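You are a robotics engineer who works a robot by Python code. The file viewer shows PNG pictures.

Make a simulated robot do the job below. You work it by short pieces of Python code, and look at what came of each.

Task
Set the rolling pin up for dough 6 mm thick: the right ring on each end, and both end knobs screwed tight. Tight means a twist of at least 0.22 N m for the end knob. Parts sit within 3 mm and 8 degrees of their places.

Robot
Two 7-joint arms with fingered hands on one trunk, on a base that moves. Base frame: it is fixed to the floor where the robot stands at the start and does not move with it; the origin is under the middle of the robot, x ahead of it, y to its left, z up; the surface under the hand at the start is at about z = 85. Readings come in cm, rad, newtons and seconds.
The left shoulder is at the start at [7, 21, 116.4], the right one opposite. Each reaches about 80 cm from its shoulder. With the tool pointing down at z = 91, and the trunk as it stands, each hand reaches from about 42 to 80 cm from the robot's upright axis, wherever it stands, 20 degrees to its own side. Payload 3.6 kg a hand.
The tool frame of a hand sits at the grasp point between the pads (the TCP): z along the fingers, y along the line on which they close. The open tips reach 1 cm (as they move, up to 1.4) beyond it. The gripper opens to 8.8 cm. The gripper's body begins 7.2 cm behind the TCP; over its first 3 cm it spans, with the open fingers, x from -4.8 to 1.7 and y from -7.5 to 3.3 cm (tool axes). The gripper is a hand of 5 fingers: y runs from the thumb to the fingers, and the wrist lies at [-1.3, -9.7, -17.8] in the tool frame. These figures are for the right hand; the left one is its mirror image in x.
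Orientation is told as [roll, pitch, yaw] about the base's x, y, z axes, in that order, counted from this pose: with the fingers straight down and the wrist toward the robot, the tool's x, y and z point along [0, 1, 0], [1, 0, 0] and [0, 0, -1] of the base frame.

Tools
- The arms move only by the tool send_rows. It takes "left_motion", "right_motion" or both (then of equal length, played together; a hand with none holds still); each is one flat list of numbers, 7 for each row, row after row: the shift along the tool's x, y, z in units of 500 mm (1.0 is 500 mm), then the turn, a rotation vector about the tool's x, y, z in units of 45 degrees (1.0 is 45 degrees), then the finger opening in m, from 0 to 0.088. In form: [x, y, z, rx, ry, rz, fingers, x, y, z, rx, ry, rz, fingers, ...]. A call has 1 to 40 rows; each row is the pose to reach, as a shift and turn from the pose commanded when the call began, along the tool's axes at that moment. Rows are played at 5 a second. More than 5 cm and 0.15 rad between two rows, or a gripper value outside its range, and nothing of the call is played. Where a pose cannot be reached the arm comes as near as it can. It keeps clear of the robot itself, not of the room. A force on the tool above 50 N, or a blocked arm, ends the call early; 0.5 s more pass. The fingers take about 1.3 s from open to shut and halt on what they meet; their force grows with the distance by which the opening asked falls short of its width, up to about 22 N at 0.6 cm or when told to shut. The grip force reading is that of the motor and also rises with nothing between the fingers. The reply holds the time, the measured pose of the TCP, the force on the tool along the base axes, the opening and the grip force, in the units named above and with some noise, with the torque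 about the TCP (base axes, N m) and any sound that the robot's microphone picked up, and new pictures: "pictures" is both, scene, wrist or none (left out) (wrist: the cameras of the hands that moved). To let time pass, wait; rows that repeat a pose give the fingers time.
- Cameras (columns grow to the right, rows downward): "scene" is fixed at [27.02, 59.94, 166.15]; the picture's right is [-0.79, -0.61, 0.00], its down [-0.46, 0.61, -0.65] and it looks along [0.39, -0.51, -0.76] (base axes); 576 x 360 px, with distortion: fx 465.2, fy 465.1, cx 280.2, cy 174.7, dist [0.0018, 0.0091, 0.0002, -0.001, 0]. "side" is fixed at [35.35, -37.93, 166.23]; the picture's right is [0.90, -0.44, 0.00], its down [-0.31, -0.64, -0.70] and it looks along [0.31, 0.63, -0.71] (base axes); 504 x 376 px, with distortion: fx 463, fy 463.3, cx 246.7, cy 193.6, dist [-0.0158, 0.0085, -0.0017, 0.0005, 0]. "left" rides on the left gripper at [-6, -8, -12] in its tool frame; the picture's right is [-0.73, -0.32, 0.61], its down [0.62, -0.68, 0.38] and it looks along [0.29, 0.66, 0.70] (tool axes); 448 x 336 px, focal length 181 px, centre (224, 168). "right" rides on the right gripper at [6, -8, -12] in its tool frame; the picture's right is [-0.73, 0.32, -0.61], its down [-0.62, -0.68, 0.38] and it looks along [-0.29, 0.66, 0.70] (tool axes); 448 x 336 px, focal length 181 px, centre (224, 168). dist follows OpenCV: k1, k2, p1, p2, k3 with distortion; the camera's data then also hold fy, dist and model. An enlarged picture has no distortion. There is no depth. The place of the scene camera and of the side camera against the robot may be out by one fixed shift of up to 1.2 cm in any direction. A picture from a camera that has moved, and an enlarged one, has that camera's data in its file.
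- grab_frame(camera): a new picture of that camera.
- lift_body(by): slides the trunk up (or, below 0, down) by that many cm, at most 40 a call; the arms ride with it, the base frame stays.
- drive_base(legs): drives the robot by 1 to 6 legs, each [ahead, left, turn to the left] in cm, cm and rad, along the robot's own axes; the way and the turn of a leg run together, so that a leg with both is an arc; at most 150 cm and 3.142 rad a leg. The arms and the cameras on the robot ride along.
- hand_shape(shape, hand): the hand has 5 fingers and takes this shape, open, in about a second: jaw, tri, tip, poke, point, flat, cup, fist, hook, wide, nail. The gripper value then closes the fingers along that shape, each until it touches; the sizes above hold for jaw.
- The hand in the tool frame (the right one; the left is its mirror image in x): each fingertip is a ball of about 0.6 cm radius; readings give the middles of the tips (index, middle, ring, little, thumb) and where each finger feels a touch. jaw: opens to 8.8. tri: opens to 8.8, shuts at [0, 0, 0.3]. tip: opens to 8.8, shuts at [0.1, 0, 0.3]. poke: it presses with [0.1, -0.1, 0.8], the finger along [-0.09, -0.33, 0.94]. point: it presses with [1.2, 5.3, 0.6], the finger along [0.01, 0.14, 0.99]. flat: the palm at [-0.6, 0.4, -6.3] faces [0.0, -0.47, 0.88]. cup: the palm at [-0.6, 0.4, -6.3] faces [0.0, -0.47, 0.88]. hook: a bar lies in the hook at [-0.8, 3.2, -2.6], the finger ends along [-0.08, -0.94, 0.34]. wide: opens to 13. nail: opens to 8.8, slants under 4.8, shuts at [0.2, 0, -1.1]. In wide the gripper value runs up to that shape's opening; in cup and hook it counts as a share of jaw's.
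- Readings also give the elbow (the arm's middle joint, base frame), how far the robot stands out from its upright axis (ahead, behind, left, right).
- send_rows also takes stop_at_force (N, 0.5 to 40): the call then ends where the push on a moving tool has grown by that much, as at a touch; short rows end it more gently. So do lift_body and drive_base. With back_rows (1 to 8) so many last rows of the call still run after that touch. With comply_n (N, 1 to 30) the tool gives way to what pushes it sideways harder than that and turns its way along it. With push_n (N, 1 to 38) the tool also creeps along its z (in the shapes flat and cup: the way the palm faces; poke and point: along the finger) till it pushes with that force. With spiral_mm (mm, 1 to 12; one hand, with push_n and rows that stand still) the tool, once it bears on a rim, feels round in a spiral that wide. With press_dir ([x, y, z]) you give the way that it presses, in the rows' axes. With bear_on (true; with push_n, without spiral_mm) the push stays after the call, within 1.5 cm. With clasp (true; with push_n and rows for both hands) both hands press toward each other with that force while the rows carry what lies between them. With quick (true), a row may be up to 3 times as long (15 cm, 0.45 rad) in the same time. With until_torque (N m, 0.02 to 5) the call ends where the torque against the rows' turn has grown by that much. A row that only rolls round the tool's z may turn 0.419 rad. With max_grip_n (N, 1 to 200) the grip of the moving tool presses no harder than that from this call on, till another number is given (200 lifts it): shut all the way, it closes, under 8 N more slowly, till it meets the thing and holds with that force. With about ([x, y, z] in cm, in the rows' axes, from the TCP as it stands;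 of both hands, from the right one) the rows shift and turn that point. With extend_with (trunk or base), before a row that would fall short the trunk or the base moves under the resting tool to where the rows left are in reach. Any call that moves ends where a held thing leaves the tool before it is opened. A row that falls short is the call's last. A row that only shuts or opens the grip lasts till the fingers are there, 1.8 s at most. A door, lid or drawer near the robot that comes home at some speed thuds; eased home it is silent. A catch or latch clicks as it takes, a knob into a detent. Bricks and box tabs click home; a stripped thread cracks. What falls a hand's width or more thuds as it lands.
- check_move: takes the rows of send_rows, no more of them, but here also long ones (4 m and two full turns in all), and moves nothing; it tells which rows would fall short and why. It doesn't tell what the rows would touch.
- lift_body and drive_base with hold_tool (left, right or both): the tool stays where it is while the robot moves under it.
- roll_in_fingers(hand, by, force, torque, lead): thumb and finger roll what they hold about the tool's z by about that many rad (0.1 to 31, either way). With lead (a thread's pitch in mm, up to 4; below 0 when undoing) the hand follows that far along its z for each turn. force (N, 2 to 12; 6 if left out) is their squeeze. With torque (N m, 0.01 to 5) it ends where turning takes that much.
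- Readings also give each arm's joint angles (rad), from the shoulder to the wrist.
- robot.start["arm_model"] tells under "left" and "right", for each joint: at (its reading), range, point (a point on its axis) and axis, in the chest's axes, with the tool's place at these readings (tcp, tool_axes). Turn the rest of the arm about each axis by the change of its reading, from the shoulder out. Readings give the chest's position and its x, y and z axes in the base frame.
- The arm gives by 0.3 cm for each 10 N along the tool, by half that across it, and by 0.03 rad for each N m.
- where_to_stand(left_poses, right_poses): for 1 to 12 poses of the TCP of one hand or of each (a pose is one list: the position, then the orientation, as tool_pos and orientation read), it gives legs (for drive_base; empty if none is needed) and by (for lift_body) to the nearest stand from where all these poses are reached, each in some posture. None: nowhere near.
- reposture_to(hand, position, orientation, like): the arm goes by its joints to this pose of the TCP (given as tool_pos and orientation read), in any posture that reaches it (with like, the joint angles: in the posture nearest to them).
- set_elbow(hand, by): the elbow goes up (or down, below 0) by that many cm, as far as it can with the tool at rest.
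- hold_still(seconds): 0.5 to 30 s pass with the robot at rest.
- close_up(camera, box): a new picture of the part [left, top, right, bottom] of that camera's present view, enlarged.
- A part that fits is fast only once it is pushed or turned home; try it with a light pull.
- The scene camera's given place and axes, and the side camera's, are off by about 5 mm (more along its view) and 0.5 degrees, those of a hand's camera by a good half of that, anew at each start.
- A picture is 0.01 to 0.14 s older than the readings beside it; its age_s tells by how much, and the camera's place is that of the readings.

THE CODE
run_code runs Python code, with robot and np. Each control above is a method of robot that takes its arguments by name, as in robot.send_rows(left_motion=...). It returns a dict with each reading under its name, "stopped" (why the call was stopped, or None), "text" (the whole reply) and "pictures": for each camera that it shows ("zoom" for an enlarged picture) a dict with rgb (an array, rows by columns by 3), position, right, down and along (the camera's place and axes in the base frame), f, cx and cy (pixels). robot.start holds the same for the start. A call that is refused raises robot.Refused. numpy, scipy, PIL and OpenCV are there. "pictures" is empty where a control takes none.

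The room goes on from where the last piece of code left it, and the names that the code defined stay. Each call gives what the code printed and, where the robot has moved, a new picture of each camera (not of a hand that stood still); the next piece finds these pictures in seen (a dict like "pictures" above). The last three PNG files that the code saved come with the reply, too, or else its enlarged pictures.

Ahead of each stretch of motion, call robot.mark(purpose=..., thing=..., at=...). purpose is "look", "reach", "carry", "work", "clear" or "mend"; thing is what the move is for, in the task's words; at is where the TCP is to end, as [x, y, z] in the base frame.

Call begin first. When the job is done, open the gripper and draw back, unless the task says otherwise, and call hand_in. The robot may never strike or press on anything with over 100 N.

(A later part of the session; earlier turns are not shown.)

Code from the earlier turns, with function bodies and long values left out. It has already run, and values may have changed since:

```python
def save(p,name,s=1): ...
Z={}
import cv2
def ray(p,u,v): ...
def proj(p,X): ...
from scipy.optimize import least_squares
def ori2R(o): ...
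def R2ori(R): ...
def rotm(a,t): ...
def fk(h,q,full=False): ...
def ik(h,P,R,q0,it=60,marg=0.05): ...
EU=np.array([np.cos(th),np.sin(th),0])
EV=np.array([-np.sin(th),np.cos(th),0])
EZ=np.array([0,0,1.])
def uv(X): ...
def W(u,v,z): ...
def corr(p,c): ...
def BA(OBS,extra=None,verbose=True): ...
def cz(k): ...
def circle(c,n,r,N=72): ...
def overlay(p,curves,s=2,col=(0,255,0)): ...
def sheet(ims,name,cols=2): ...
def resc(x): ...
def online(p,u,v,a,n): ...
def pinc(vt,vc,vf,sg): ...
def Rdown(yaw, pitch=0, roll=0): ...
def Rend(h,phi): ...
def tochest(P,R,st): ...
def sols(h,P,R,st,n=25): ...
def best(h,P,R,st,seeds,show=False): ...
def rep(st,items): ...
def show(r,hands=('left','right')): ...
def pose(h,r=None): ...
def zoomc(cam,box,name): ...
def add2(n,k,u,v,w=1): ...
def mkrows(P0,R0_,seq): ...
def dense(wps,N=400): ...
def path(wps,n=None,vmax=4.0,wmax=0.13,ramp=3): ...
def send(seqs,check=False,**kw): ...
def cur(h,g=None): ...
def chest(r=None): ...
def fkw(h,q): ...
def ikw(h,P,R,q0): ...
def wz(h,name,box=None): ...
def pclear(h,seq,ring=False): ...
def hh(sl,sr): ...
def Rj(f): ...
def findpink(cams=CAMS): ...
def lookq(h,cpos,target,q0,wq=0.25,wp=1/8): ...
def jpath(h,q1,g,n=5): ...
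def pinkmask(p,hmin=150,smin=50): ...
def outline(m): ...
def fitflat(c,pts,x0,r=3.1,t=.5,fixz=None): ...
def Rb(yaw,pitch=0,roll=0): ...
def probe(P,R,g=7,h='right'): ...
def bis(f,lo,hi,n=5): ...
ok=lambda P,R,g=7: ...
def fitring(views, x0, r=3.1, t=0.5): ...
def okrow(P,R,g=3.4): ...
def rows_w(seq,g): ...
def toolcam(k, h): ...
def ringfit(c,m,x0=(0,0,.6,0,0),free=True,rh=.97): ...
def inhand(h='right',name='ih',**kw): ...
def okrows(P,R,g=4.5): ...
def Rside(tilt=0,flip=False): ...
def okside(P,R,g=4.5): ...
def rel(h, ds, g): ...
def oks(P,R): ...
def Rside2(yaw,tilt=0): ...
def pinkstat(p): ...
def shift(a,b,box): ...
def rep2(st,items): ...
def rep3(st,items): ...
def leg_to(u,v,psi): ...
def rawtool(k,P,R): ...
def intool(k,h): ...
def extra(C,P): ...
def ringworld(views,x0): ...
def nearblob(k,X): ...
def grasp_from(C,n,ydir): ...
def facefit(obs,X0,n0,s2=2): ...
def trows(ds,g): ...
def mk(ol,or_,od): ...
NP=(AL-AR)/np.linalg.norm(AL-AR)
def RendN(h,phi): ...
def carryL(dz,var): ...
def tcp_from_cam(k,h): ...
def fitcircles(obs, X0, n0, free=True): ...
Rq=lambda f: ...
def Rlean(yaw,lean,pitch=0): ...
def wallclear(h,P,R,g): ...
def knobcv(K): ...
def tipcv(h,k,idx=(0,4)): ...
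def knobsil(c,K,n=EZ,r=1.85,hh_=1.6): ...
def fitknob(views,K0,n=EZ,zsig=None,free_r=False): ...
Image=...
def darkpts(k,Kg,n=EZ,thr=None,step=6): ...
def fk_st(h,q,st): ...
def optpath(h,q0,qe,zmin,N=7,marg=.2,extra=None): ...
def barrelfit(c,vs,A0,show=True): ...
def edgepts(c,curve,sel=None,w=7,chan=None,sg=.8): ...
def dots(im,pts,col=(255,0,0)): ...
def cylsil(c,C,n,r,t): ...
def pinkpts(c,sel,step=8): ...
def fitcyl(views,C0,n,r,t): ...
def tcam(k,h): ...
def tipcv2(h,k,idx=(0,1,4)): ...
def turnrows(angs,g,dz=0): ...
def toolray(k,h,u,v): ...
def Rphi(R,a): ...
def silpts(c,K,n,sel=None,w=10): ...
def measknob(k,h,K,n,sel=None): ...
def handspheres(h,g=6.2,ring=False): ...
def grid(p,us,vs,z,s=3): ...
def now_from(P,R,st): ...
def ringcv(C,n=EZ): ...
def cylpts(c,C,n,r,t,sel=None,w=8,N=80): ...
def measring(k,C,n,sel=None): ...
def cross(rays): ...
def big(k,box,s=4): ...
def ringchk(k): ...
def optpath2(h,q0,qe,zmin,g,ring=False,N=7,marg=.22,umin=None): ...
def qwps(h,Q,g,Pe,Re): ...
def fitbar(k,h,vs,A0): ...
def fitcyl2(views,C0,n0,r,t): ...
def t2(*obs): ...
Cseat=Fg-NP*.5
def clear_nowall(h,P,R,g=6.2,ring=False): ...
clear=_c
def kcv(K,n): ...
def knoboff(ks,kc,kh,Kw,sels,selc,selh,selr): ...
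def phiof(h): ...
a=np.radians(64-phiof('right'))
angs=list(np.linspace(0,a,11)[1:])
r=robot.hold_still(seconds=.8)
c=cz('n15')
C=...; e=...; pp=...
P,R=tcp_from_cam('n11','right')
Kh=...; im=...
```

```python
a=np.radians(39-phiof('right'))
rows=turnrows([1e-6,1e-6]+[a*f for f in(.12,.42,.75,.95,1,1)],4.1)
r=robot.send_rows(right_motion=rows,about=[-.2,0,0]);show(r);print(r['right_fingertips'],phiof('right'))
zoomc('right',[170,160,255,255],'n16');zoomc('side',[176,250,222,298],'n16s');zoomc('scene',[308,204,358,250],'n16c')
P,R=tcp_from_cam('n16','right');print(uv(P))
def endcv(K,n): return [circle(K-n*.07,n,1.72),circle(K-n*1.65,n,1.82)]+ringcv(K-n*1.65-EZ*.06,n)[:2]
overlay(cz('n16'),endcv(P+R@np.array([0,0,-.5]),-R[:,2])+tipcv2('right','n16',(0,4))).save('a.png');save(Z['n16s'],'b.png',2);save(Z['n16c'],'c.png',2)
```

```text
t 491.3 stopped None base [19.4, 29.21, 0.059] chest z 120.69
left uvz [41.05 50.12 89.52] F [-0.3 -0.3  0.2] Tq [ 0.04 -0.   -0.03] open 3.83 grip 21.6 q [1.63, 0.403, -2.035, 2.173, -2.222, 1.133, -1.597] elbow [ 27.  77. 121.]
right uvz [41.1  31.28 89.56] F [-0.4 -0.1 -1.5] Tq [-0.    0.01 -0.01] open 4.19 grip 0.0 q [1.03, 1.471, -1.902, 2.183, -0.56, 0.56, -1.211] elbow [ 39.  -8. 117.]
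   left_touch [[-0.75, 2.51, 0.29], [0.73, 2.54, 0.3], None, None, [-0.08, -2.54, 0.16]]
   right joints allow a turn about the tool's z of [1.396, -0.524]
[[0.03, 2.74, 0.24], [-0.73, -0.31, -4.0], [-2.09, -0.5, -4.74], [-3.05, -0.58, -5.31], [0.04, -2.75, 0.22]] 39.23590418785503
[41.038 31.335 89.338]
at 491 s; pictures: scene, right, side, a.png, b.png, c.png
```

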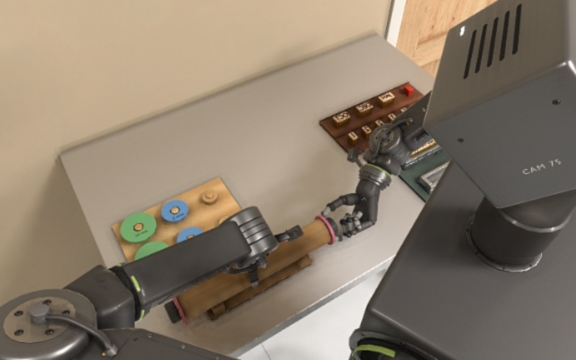

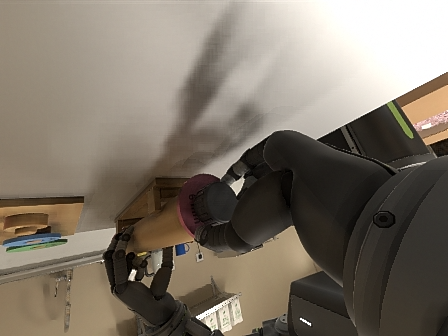

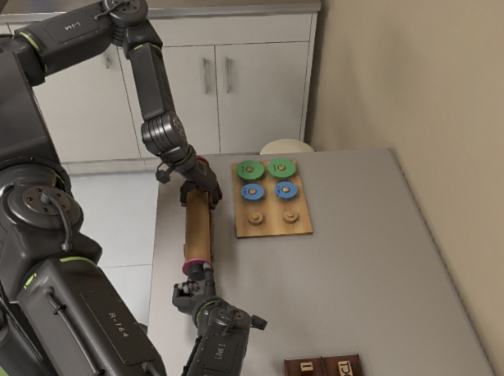

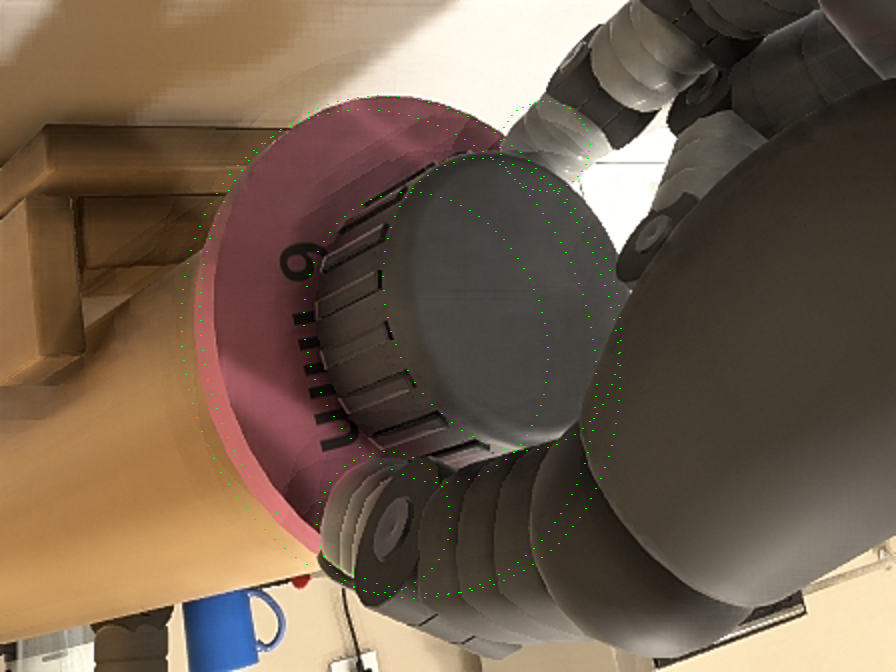

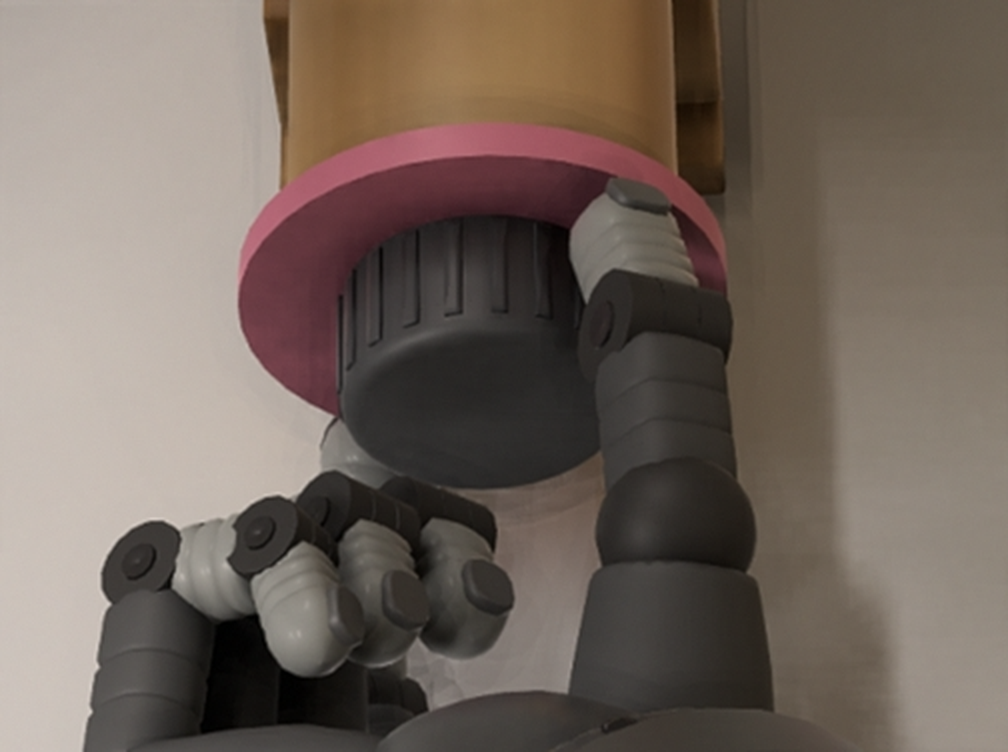

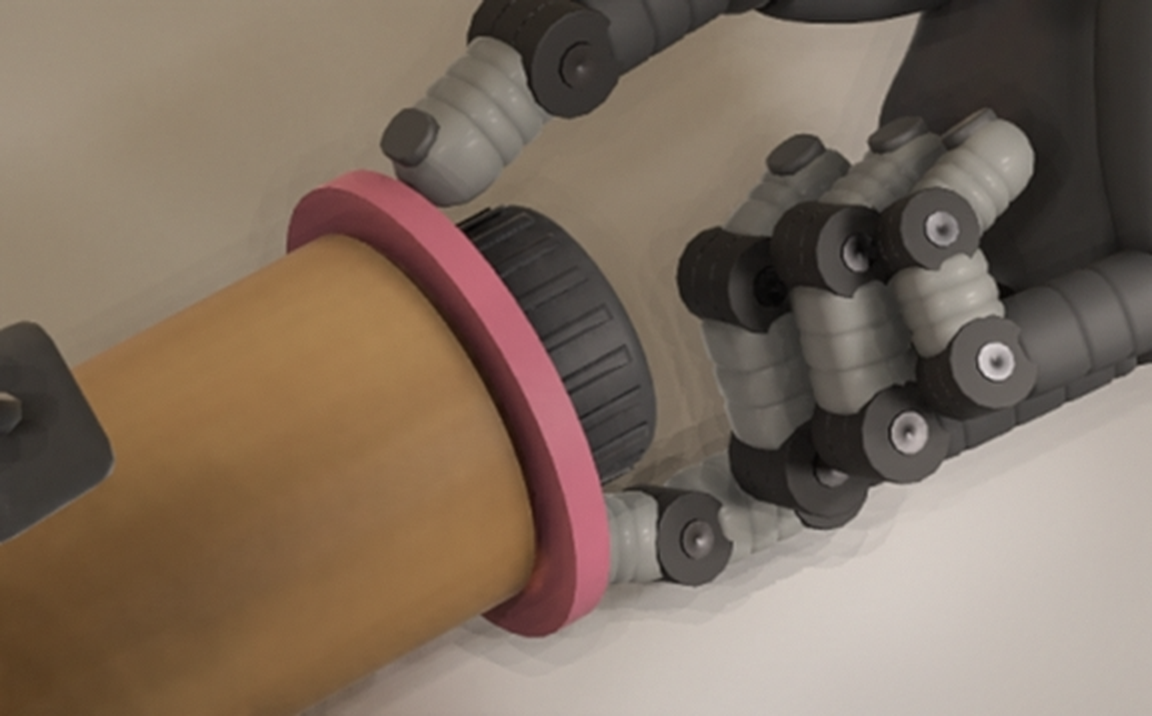

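```python
c=cz('n16');n=-R[:,2];K=P+R@np.array([-.1,.05,-.5])
def hullpts(H,N=70):
    H=H[:,0];H=np.r_[H,H[:1]];s=np.r_[0,np.cumsum(np.linalg.norm(np.diff(H,axis=0),axis=1))];t=np.linspace(0,s[-1],N,endpoint=False);return np.c_[np.interp(t,s,H[:,0]),np.interp(t,s,H[:,1])]
for w in(6,3):
    pk=silpts(c,K,n,lambda x,y:y<215 or (x>560 and y<270) or (x<340 and y<240),w)
    pr=edgepts(c,np.array([c['position']+ray(c,u,v)[1]*15 for u,v in hullpts(cylsil(c,K-n*1.65-EZ*.06,n,3.1,.5))]),lambda x,y:(x<490 and y<200) or (x<310 and y>260),w=w)
    def f(x):
        H=knobsil(c,x,n,1.85,1.65);H2=cylsil(c,x-n*1.65-EZ*.06,n,3.1,.5);sc=15/c['f']
        return np.array([cv2.pointPolygonTest(H,(u/2-.25,v/2-.25),True)*sc for u,v in pk]+[cv2.pointPolygonTest(H2,(u/2-.25,v/2-.25),True)*sc for u,v in pr])
    s=least_squares(lambda d:f(K+d-10),np.full(3,10.),diff_step=1e-3,loss='soft_l1',f_scale=.02);K=K+s.x-10
    print(R.T@(K-P),np.median(np.abs(s.fun)))
dots(dots(overlay(c,endcv(K,n)),pk),pr).save('a.png')
# fixed cameras: fingertip middles against the knob axis
th_=t2(('n16s',622,243),('n16c',447,155))
cs,cc=cz('n16s'),cz('n16c');C=Cseat
for w in (10,5):
    ps=cylpts(cs,C,-NP,3.1,.5,lambda x,y:(y<225 and x<600) or (x<320 and y<400),w);pc=cylpts(cc,C,-NP,3.1,.5,lambda x,y:y<240 and x<370 or y>600 or (x-y*.5>230 and 260<y<470),w)
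    C,nr,e=fitcyl2([(cs,ps),(cc,pc)],C,-NP,3.1,.5)
print('ring',uv(C),e,'ring axis - thumb centre, tool axes',R.T@(C+EZ*.06-th_),'-> axis in tool',R.T@(C+EZ*.06-th_)+[.02,-2.75,.23])
```

```text
[-0.135  0.169 -0.416] 0.013931498246128656
[-0.131  0.177 -0.405] 0.010030377796404389
   [42.889 31.598 91.249] [('n16s', 0.0), ('n16c', 0.0)]
ring [40.995 32.483 89.025] 0.014 ring axis - thumb centre, tool axes [-0.107  2.875  0.877] -> axis in tool [-0.087  0.125  1.107]
at 491 s; pictures: a.png
```

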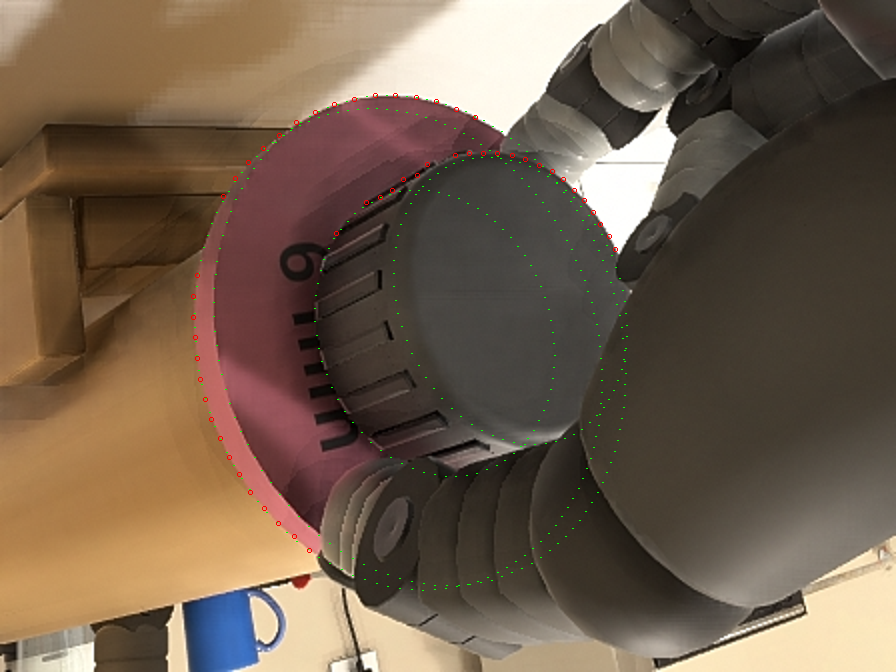

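```python
d=[-.2,.08,0]
r=robot.send_rows(right_motion=trows([d],4.1)+trows([d],3.7)+trows([d],3.3)+trows([d]*4,2.0),max_grip_n=200);show(r);print(r['right_fingertips'],uv(r['right_mean force']))
zoomc('right',[170,160,255,255],'n17');zoomc('side',[176,250,222,298],'n17s');save(Z['n17'],'a.png',2);save(Z['n17s'],'b.png',2)
```

```text
t 493.3 stopped None base [19.4, 29.21, 0.059] chest z 120.69
left uvz [41.06 50.11 89.52] F [ 0.1 -0.4  0.6] Tq [0.01 0.04 0.01] open 3.83 grip 22.2 q [1.628, 0.401, -2.035, 2.173, -2.22, 1.133, -1.597] elbow [ 27.  77. 121.]
right uvz [40.91 31.27 89.63] F [-0.1  0.4 -0.5] Tq [-0.02 -0.01  0.02] open 2.59 grip 21.8 q [1.028, 1.473, -1.904, 2.189, -0.564, 0.557, -1.211] elbow [ 39.  -8. 117.]
   left_mean force [-0.36, 0.12, 0.49]
   left_touch [[-0.65, 2.52, 0.37], [0.69, 2.48, 0.27], None, None, [0.04, -2.54, 0.27]]
   right_mean force [-0.08, -0.11, 0.05]
   right_touch [[-0.02, 1.69, 0.3], None, None, None, [-0.03, -1.79, 0.18]]
   right joints allow a turn about the tool's z of [1.396, -0.524]
[[-0.16, 1.98, 0.3], [-0.67, -0.22, -4.89], [-2.14, -0.49, -5.25], [-2.95, -0.62, -5.82], [-0.09, -2.14, 0.21]] [-0.035 -0.131  0.05 ]
at 493 s; pictures: scene, right, side, a.png, b.png
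```

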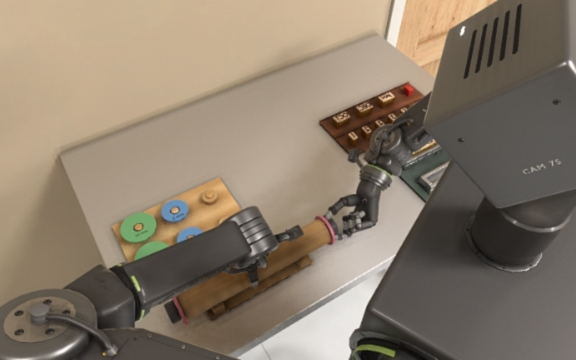

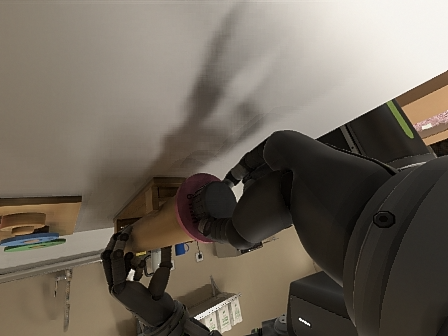

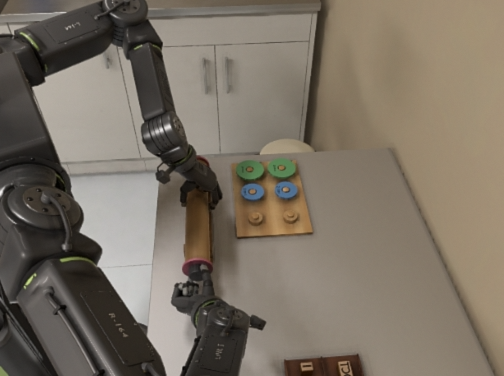

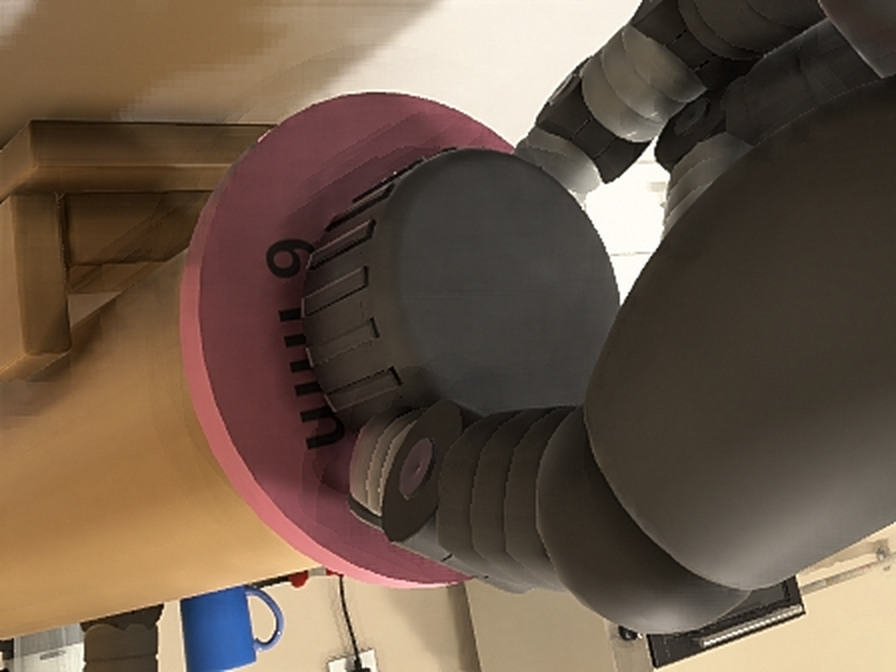

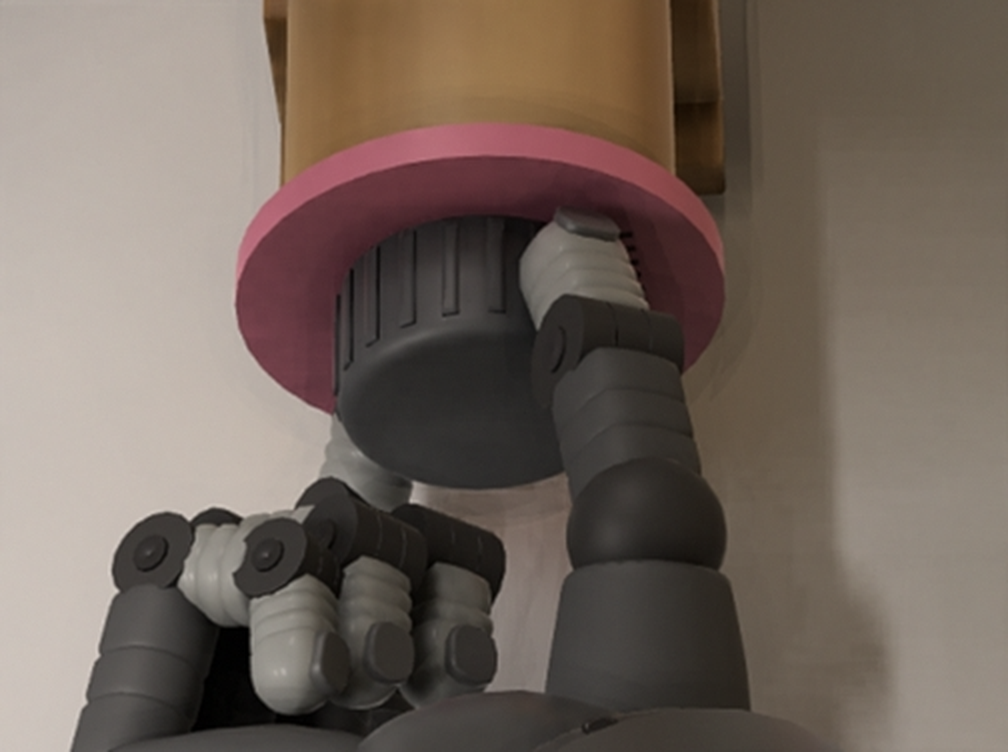

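```python
a=np.radians(63.5-phiof('right'))
angs=list(np.linspace(0,a,13)[1:])
r=robot.send_rows(right_motion=turnrows(angs,2.0),until_torque=.31);show(r);print(r['right_fingertips'],phiof('right'))
zoomc('right',[170,160,255,255],'n18');zoomc('side',[176,250,222,298],'n18s');save(Z['n18'],'a.png',2);save(Z['n18s'],'b.png',2)
```

```text
t 497.2 stopped stopped in row 12 (right hand): the torque grew by the amount asked; the commanded pose is now the measured one base [19.4, 29.21, 0.059] chest z 120.54
left uvz [41.04 50.1  89.49] F [-0.4 -0.1 -0.8] Tq [-0.04  0.27  0.04] open 3.83 grip 22.3 q [1.63, 0.396, -2.033, 2.159, -2.194, 1.129, -1.613] elbow [ 28.  77. 121.]
right uvz [40.91 31.29 89.67] F [ 1.3 -1.3  1.8] Tq [ 0.02 -0.25  0.  ] open 2.55 grip 16.4 q [1.058, 1.379, -1.95, 2.03, -0.318, 0.829, -1.107] elbow [ 41.  -6. 116.]
   left_touch [[-0.68, 2.53, 0.33], [0.68, 2.47, 0.36], None, None, [-0.01, -2.36, 0.18]]
   right_touch [[-0.01, 1.66, 0.33], None, None, None, [0.12, -1.75, 0.18]]
   right joints allow a turn about the tool's z of [1.047, -0.873]
   stopped in row 12 (right hand) the torque grew by the amount asked; the commanded pose is now the measured one
[[0.12, 2.0, 0.33], [-0.66, -0.3, -4.81], [-2.09, -0.42, -5.53], [-3.08, -0.42, -5.95], [-0.09, -2.14, 0.21]] 61.81039690743062
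at 497 s; pictures: scene, right, side, a.png, b.png
```

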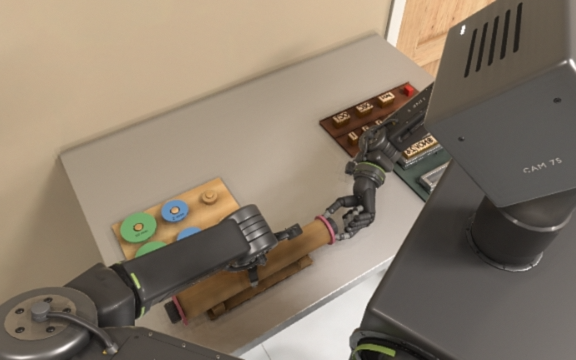

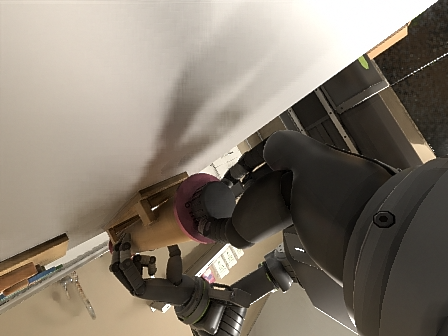

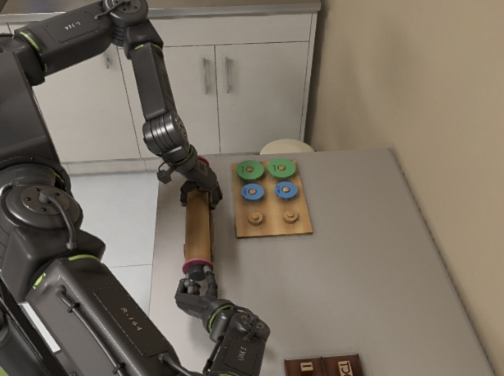

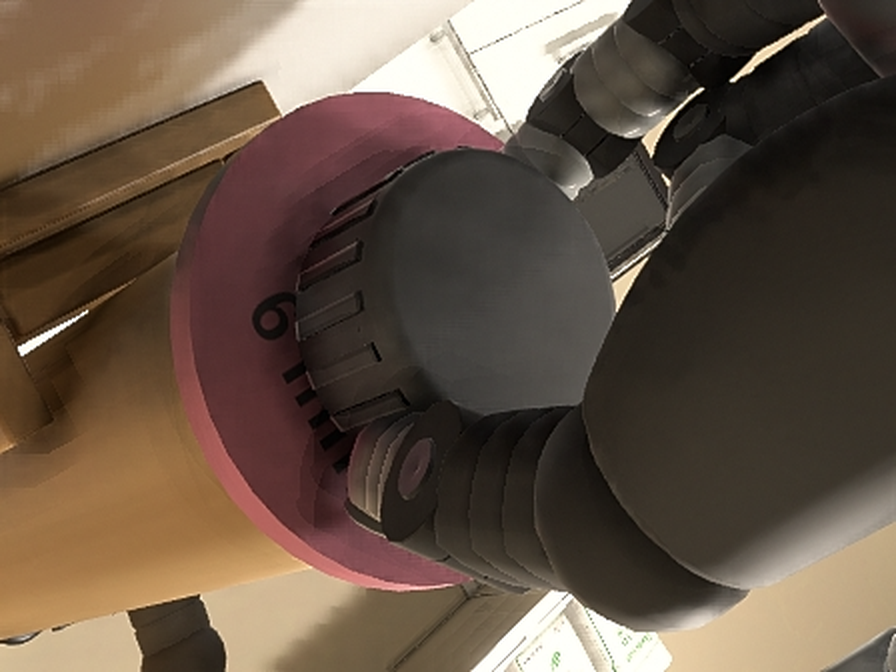

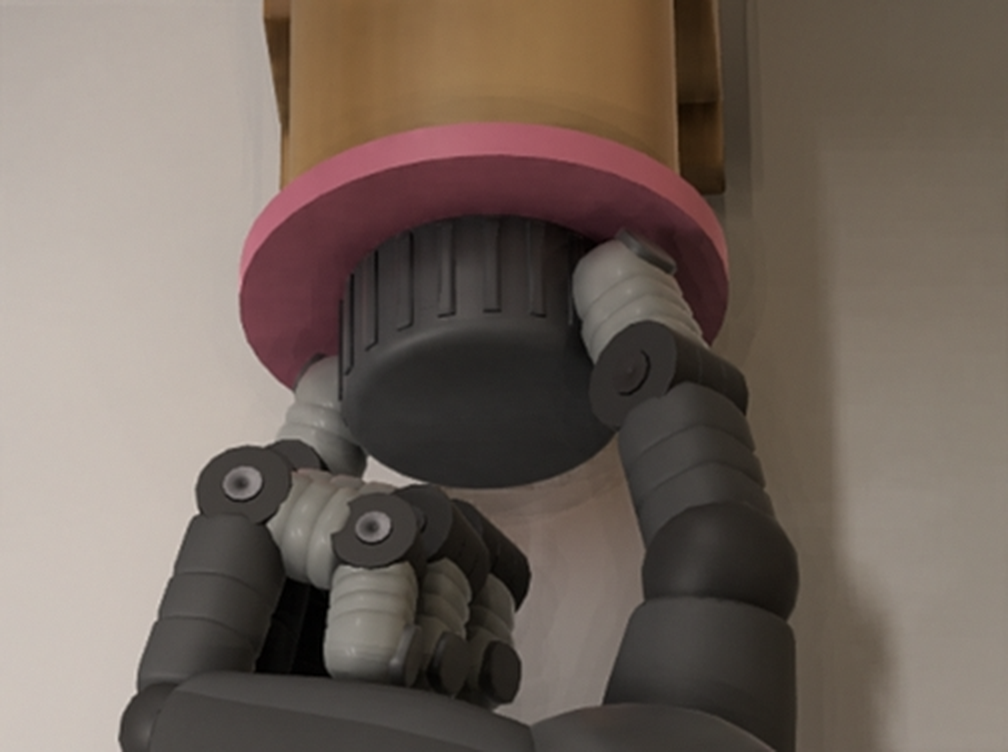

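```python
P,R=pose('right');print([round(float(clear('right',P,Rphi(R,x),3)['table']),2) for x in (0,.03,.06)])
r=robot.send_rows(right_motion=turnrows([.015,.03,.045,.06,.06,.06],2.0),until_torque=.09);show(r);print(r['right_fingertips'],phiof('right'))
zoomc('right',[170,160,255,255],'n19');zoomc('side',[176,250,222,298],'n19s');save(Z['n19'],'a.png',2);save(Z['n19s'],'b.png',2)
```

```text
[1.09, 0.76, 0.44]
t 500.1 stopped None base [19.4, 29.21, 0.059] chest z 120.53
left uvz [41.01 50.1  89.47] F [-0.8  0.1  0. ] Tq [0.02 0.33 0.11] open 3.83 grip 21.7 q [1.63, 0.396, -2.033, 2.159, -2.19, 1.131, -1.613] elbow [ 28.  77. 121.]
right uvz [40.94 31.29 89.65] F [ 0.3 -0.2 -0.8] Tq [-0.02 -0.33  0.  ] open 2.47 grip 17.4 q [1.051, 1.365, -1.948, 2.007, -0.288, 0.866, -1.087] elbow [ 41.  -6. 115.]
   left_mean force [-0.24, -0.13, 0.05]
   left_touch [[-0.72, 2.47, 0.29], [0.68, 2.46, 0.29], None, None, [-0.02, -2.41, 0.24]]
   right_mean force [-0.53, 0.19, -0.75]
   right_touch [[-0.12, 1.68, 0.3], None, None, None, [-0.08, -1.78, 0.26]]
   right joints allow a turn about the tool's z of [0.873, -1.047]
[[-0.07, 1.97, 0.4], [-0.66, -0.3, -4.81], [-2.09, -0.42, -5.53], [-3.08, -0.42, -5.95], [-0.09, -2.14, 0.21]] 65.13355877769246
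at 500 s; pictures: scene, right, side, a.png, b.png
```

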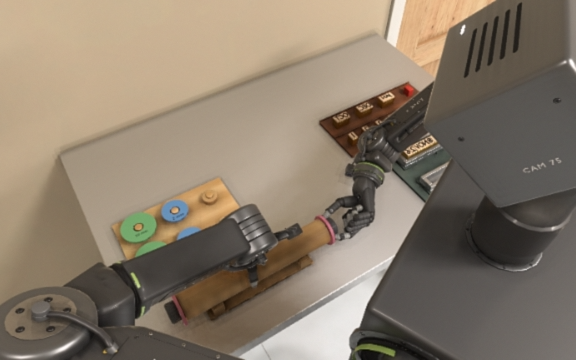

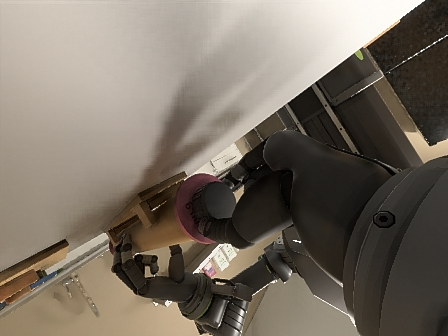

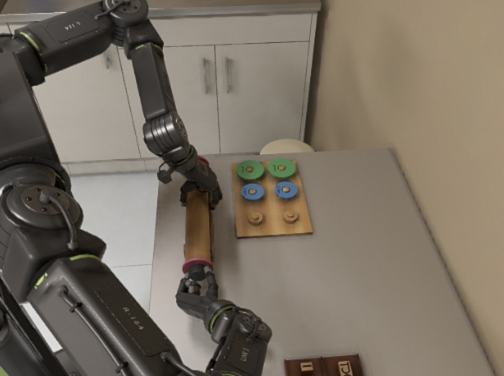

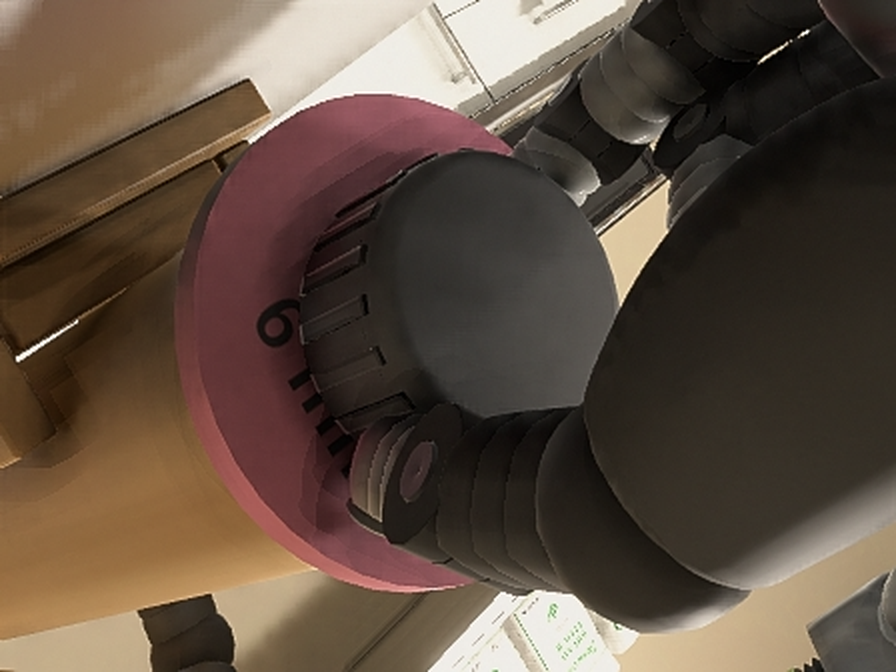

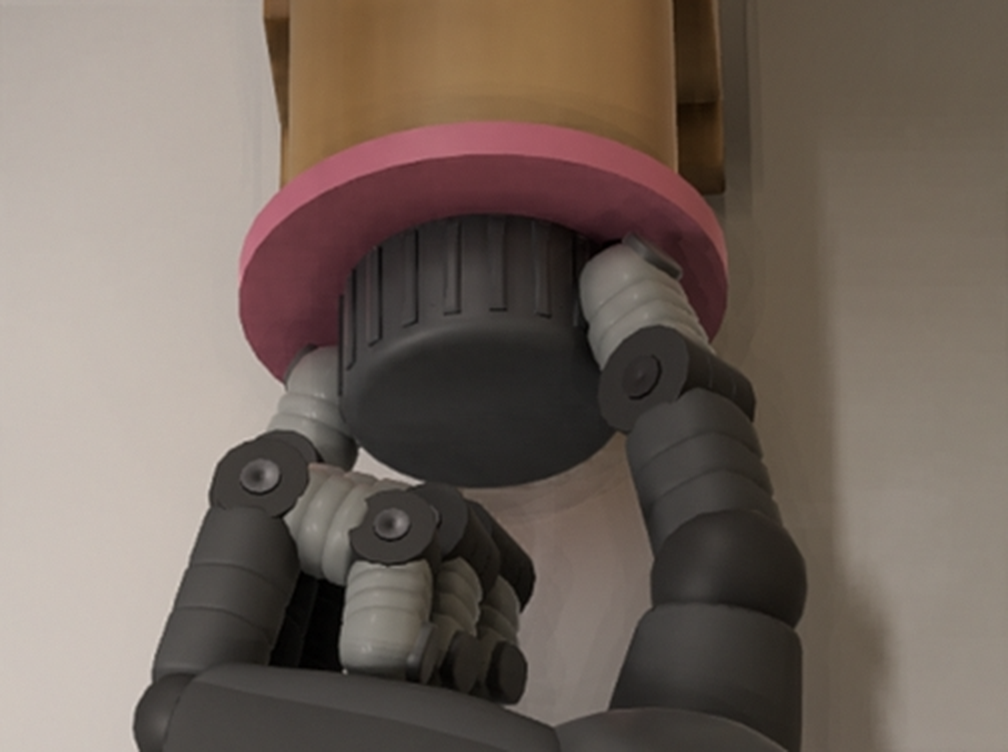

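```python
Pr0,Rr0=pose('right');Pl0,Rl0=pose('left');R52=RendN('right',50)
sr=[(Pr0,Rr0,3.8),(Pr0,Rr0,4.8)]+path([(Pr0,Rr0,5.0),(Pr0-NP*2.3+EZ*.4,Rphi(Rr0,-.06),5.5),(Pr0-NP*4.5+EZ*4,R52,7),(Pr0-NP*8+EZ*12-EU*2,R52,8)],n=13)
sl=[(Pl0,Rl0,2.8),(Pl0,Rl0,2.8),(Pl0,Rl0,5.0),(Pl0,Rl0,6.4)]+path([(Pl0,Rl0,6.8),(Pl0-Rl0[:,2]*4.5,Rl0,7.2),(Pl0+EZ*14+EV*4-EU*1,Rl0,8)],n=11)
pclear('right',sr);pclear('left',sl);hh(sl,sr)
c=send({'left':sl,'right':sr},check=True);print(c['text'])
if 'every row is in reach' in c['text']:
    robot.mark(purpose='clear',thing='rolling pin',at=[float(x) for x in sr[-1][0]])
    r=send({'left':sl,'right':sr})
    zoomc('scene',[150,286,195,326],'fL');zoomc('scene',[305,208,350,250],'fR');zoomc('side',[176,250,222,292],'fRs')
    save(Z['fL'],'a.png',2);save(Z['fR'],'b.png',2);save(Z['fRs'],'c.png',2)
```

```text
right table [ 0.4  0.4  0.6  0.9  1.6  2.   2.7  3.6  5.   6.4  7.9  9.4 10.8 11.7 12. ]
right board [12.8 12.7 13.  13.9 15.1 15.9 16.7 17.8 19.2 20.7 22.  23.3 24.5 25.2 25.5]
right pin [ 0.7  0.8  1.2  2.2  3.4  4.   4.5  5.   5.8  6.7  7.9  9.1 10.4 11.2 11.6]
right stamps [ 1.6  1.6  1.5  1.5  2.1  2.5  2.8  3.8  5.2  6.5  7.8  9.2 10.4 11.  11.2]
right wall [38.9 38.9 39.  39.1 39.3 39.3 39.2 39.3 39.5 39.8 40.2 40.6 41.  41.3 41.4]
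left table [ 3.2  3.2  2.9  2.7  3.1  4.   5.6  7.4  9.2 10.9 12.6 14.1 15.4 16.2 16.5]
left board [ 4.6  4.6  4.2  3.9  3.7  4.   4.7  5.9  7.5  9.2 10.8 12.3 13.7 14.6 14.9]
left pin [-0.8 -0.8 -0.2  0.5  0.8  1.   1.8  3.1  4.2  5.5  6.7  7.9  9.   9.6  9.9]
left stamps [34.4 34.4 34.4 34.4 34.5 34.9 35.7 36.7 37.4 38.4 39.6 41.  42.3 43.2 43.6]
left wall [46.6 46.6 46.6 46.4 46.1 45.7 45.2 45.  45.1 45.3 45.6 46.  46.5 46.9 47. ]
hand-hand [16.3 16.2 16.6 17.3 17.9 18.2 18.7 19.3 20.  21.  22.1 23.4 24.5 25.3 25.6]
every row is in reach
left fingertips at the last pose, as now bent (base frame): [[59.0, 34.3, 102.5], [59.4, 35.6, 102.4], [58.5, 37.5, 108.9], [58.8, 38.4, 109.4], [54.2, 37.0, 104.0]]
right fingertips at the last pose, as now bent (base frame): [[43.4, 8.5, 100.4], [42.7, 3.1, 102.3], [41.8, 2.9, 103.5], [41.1, 2.7, 104.3], [46.4, 7.2, 103.0]]
t 504.8 stopped None base [19.4, 29.21, 0.059] chest z 120.82
left uvz [ 39.93  54.12 103.54] F [-0.3 -0.6  0. ] Tq [-0.01  0.02 -0.01] open 7.97 grip 0.0 q [1.918, 0.628, -1.831, 2.297, -1.775, 1.22, -1.854] elbow [ 22.  81. 129.]
right uvz [ 39.02  23.28 101.62] F [0.2 0.1 0.1] Tq [-0.04  0.02 -0.06] open 7.97 grip 0.0 q [1.192, 1.936, -1.775, 2.344, -0.524, 1.072, -0.939] elbow [ 27. -13. 123.]
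   left joints allow a turn about the tool's z of [0.698, -1.745]
   right joints allow a turn about the tool's z of [0.873, -0.524]
at 505 s; pictures: scene, right, left, side, a.png, b.png, c.png
```

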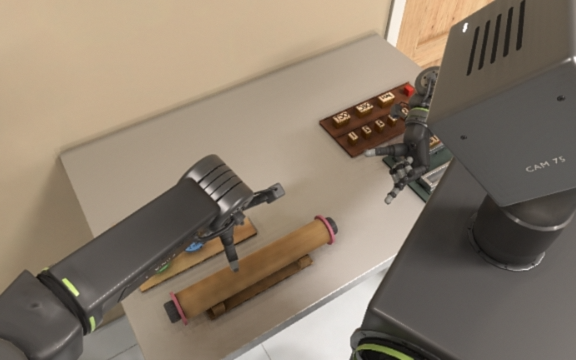

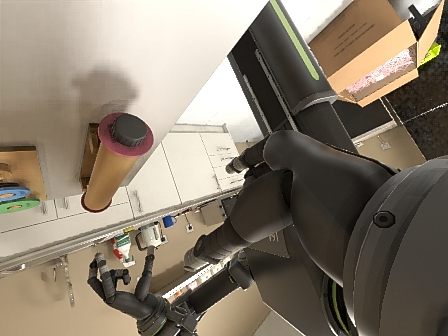

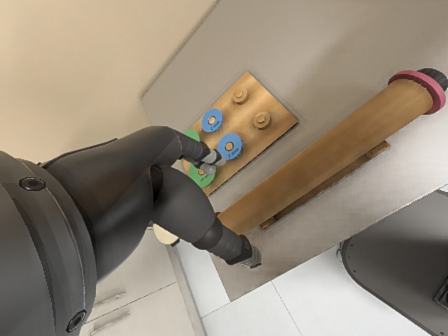

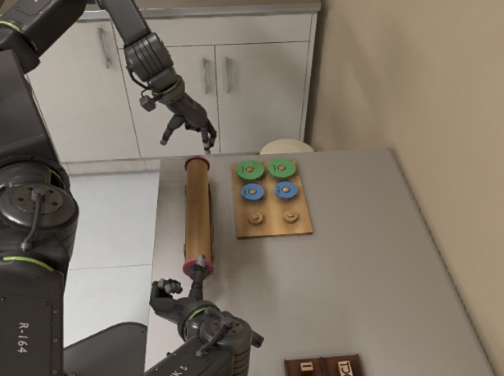

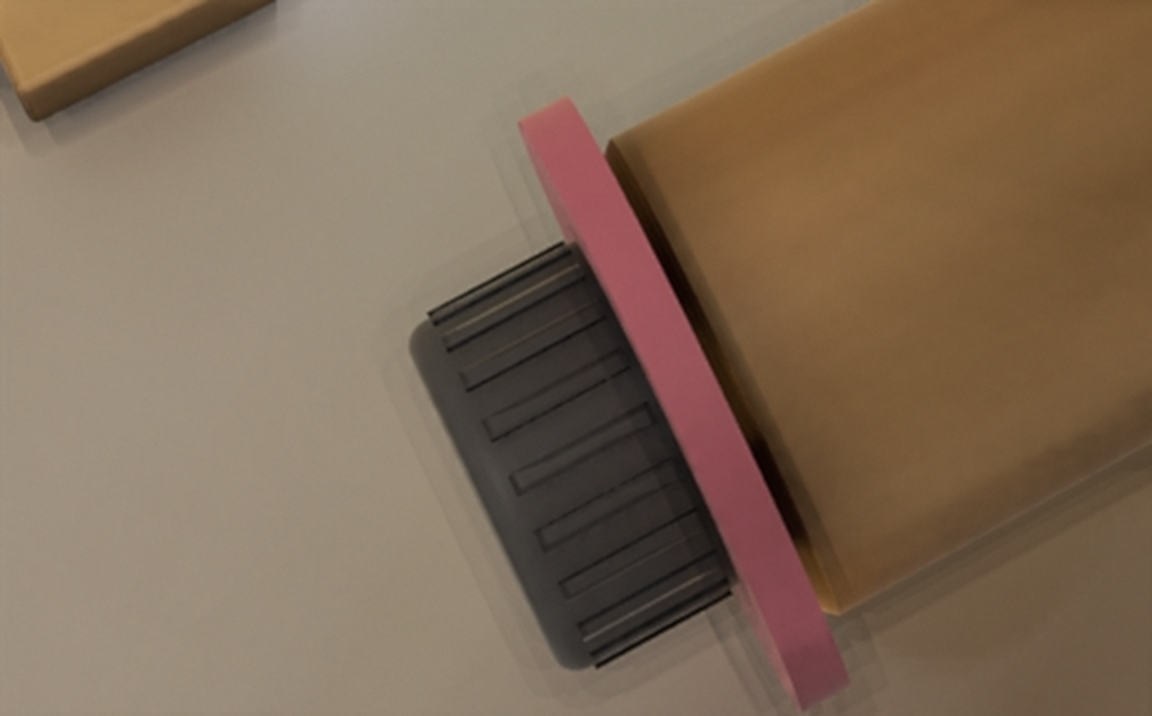

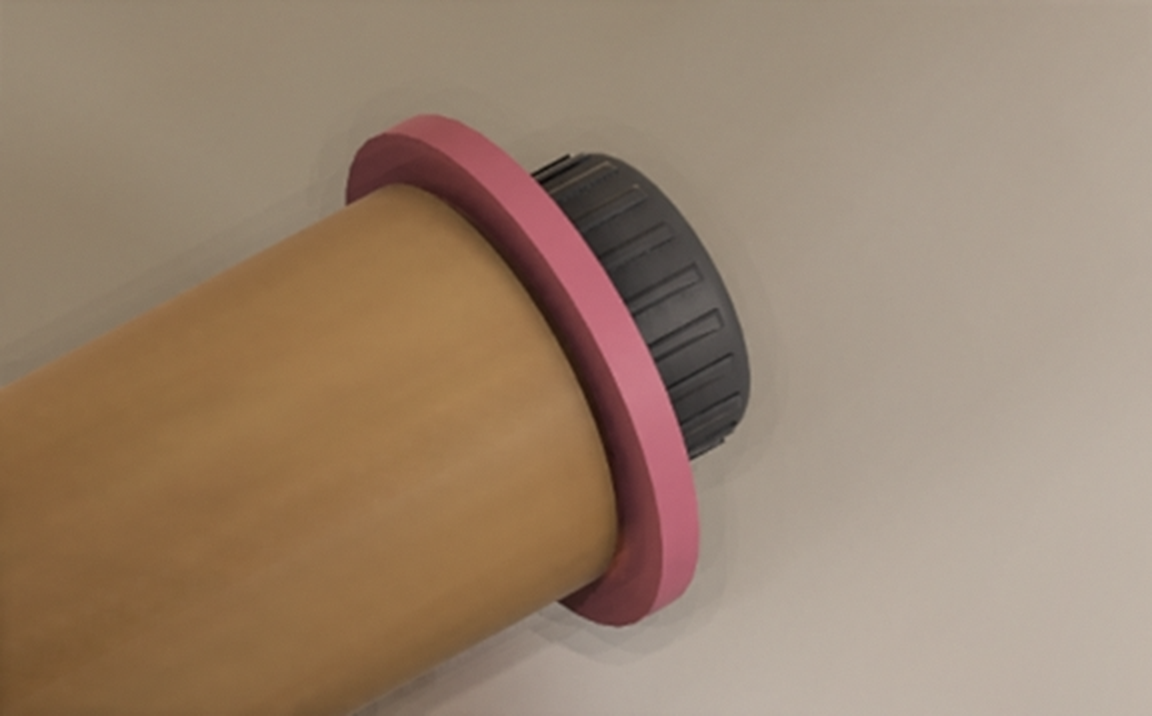

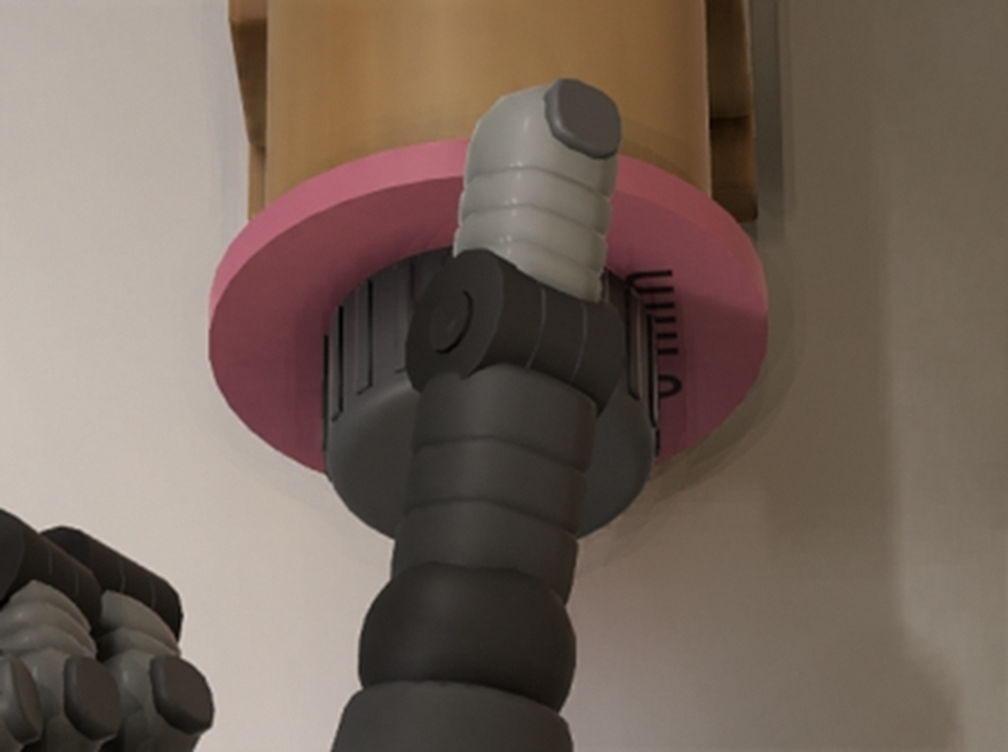

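```python
zoomc('right',[85,100,170,170],'f1');zoomc('left',[375,55,448,125],'f2');zoomc('scene',[310,70,460,200],'f3');zoomc('side',[225,150,325,245],'f4')
sheet([Image.fromarray(Z[k]['rgb']) for k in('f1','f2','f3','f4')],'a.png')
zoomc('side',[270,345,380,376],'f5');a=np.array(Image.open('now_side.png').resize((504,376)))[352:376,280:365].astype(float);b=robot.grab_frame(camera='side')['pictures']['side']['rgb'][352:376,280:365].astype(float)
print('tray shift px',cv2.phaseCorrelate(a.mean(2),b.mean(2)))
```

```text
tray shift px ((0.011414996699201652, 0.013609518666518383), 0.957906026857101)
at 505 s; pictures: a.png
```

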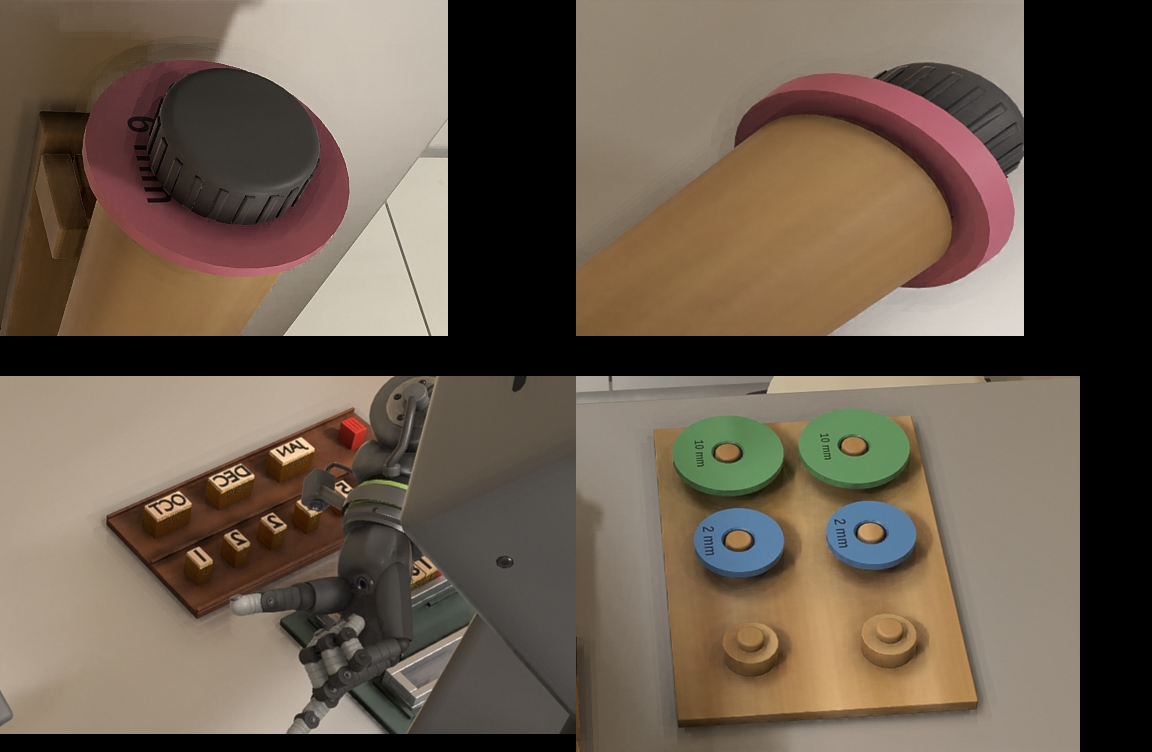

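View /workdir/runs/start0/a.png

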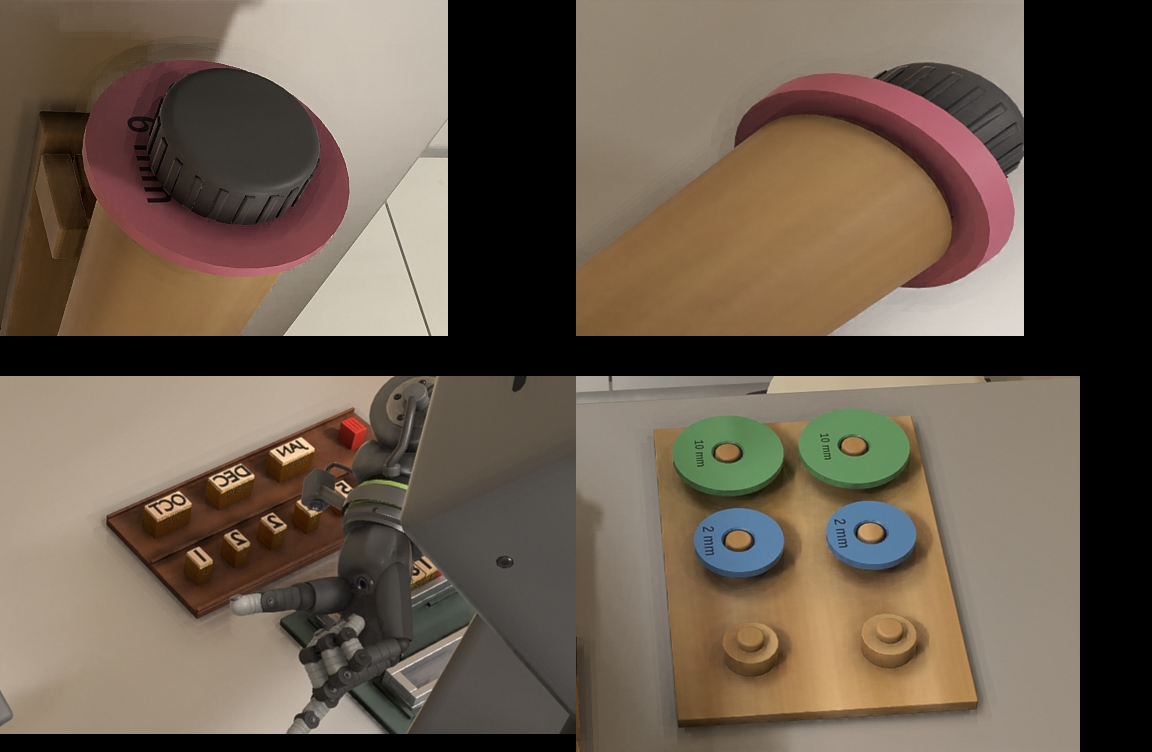

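Request:
hand_in()

```text
Handed in.
```

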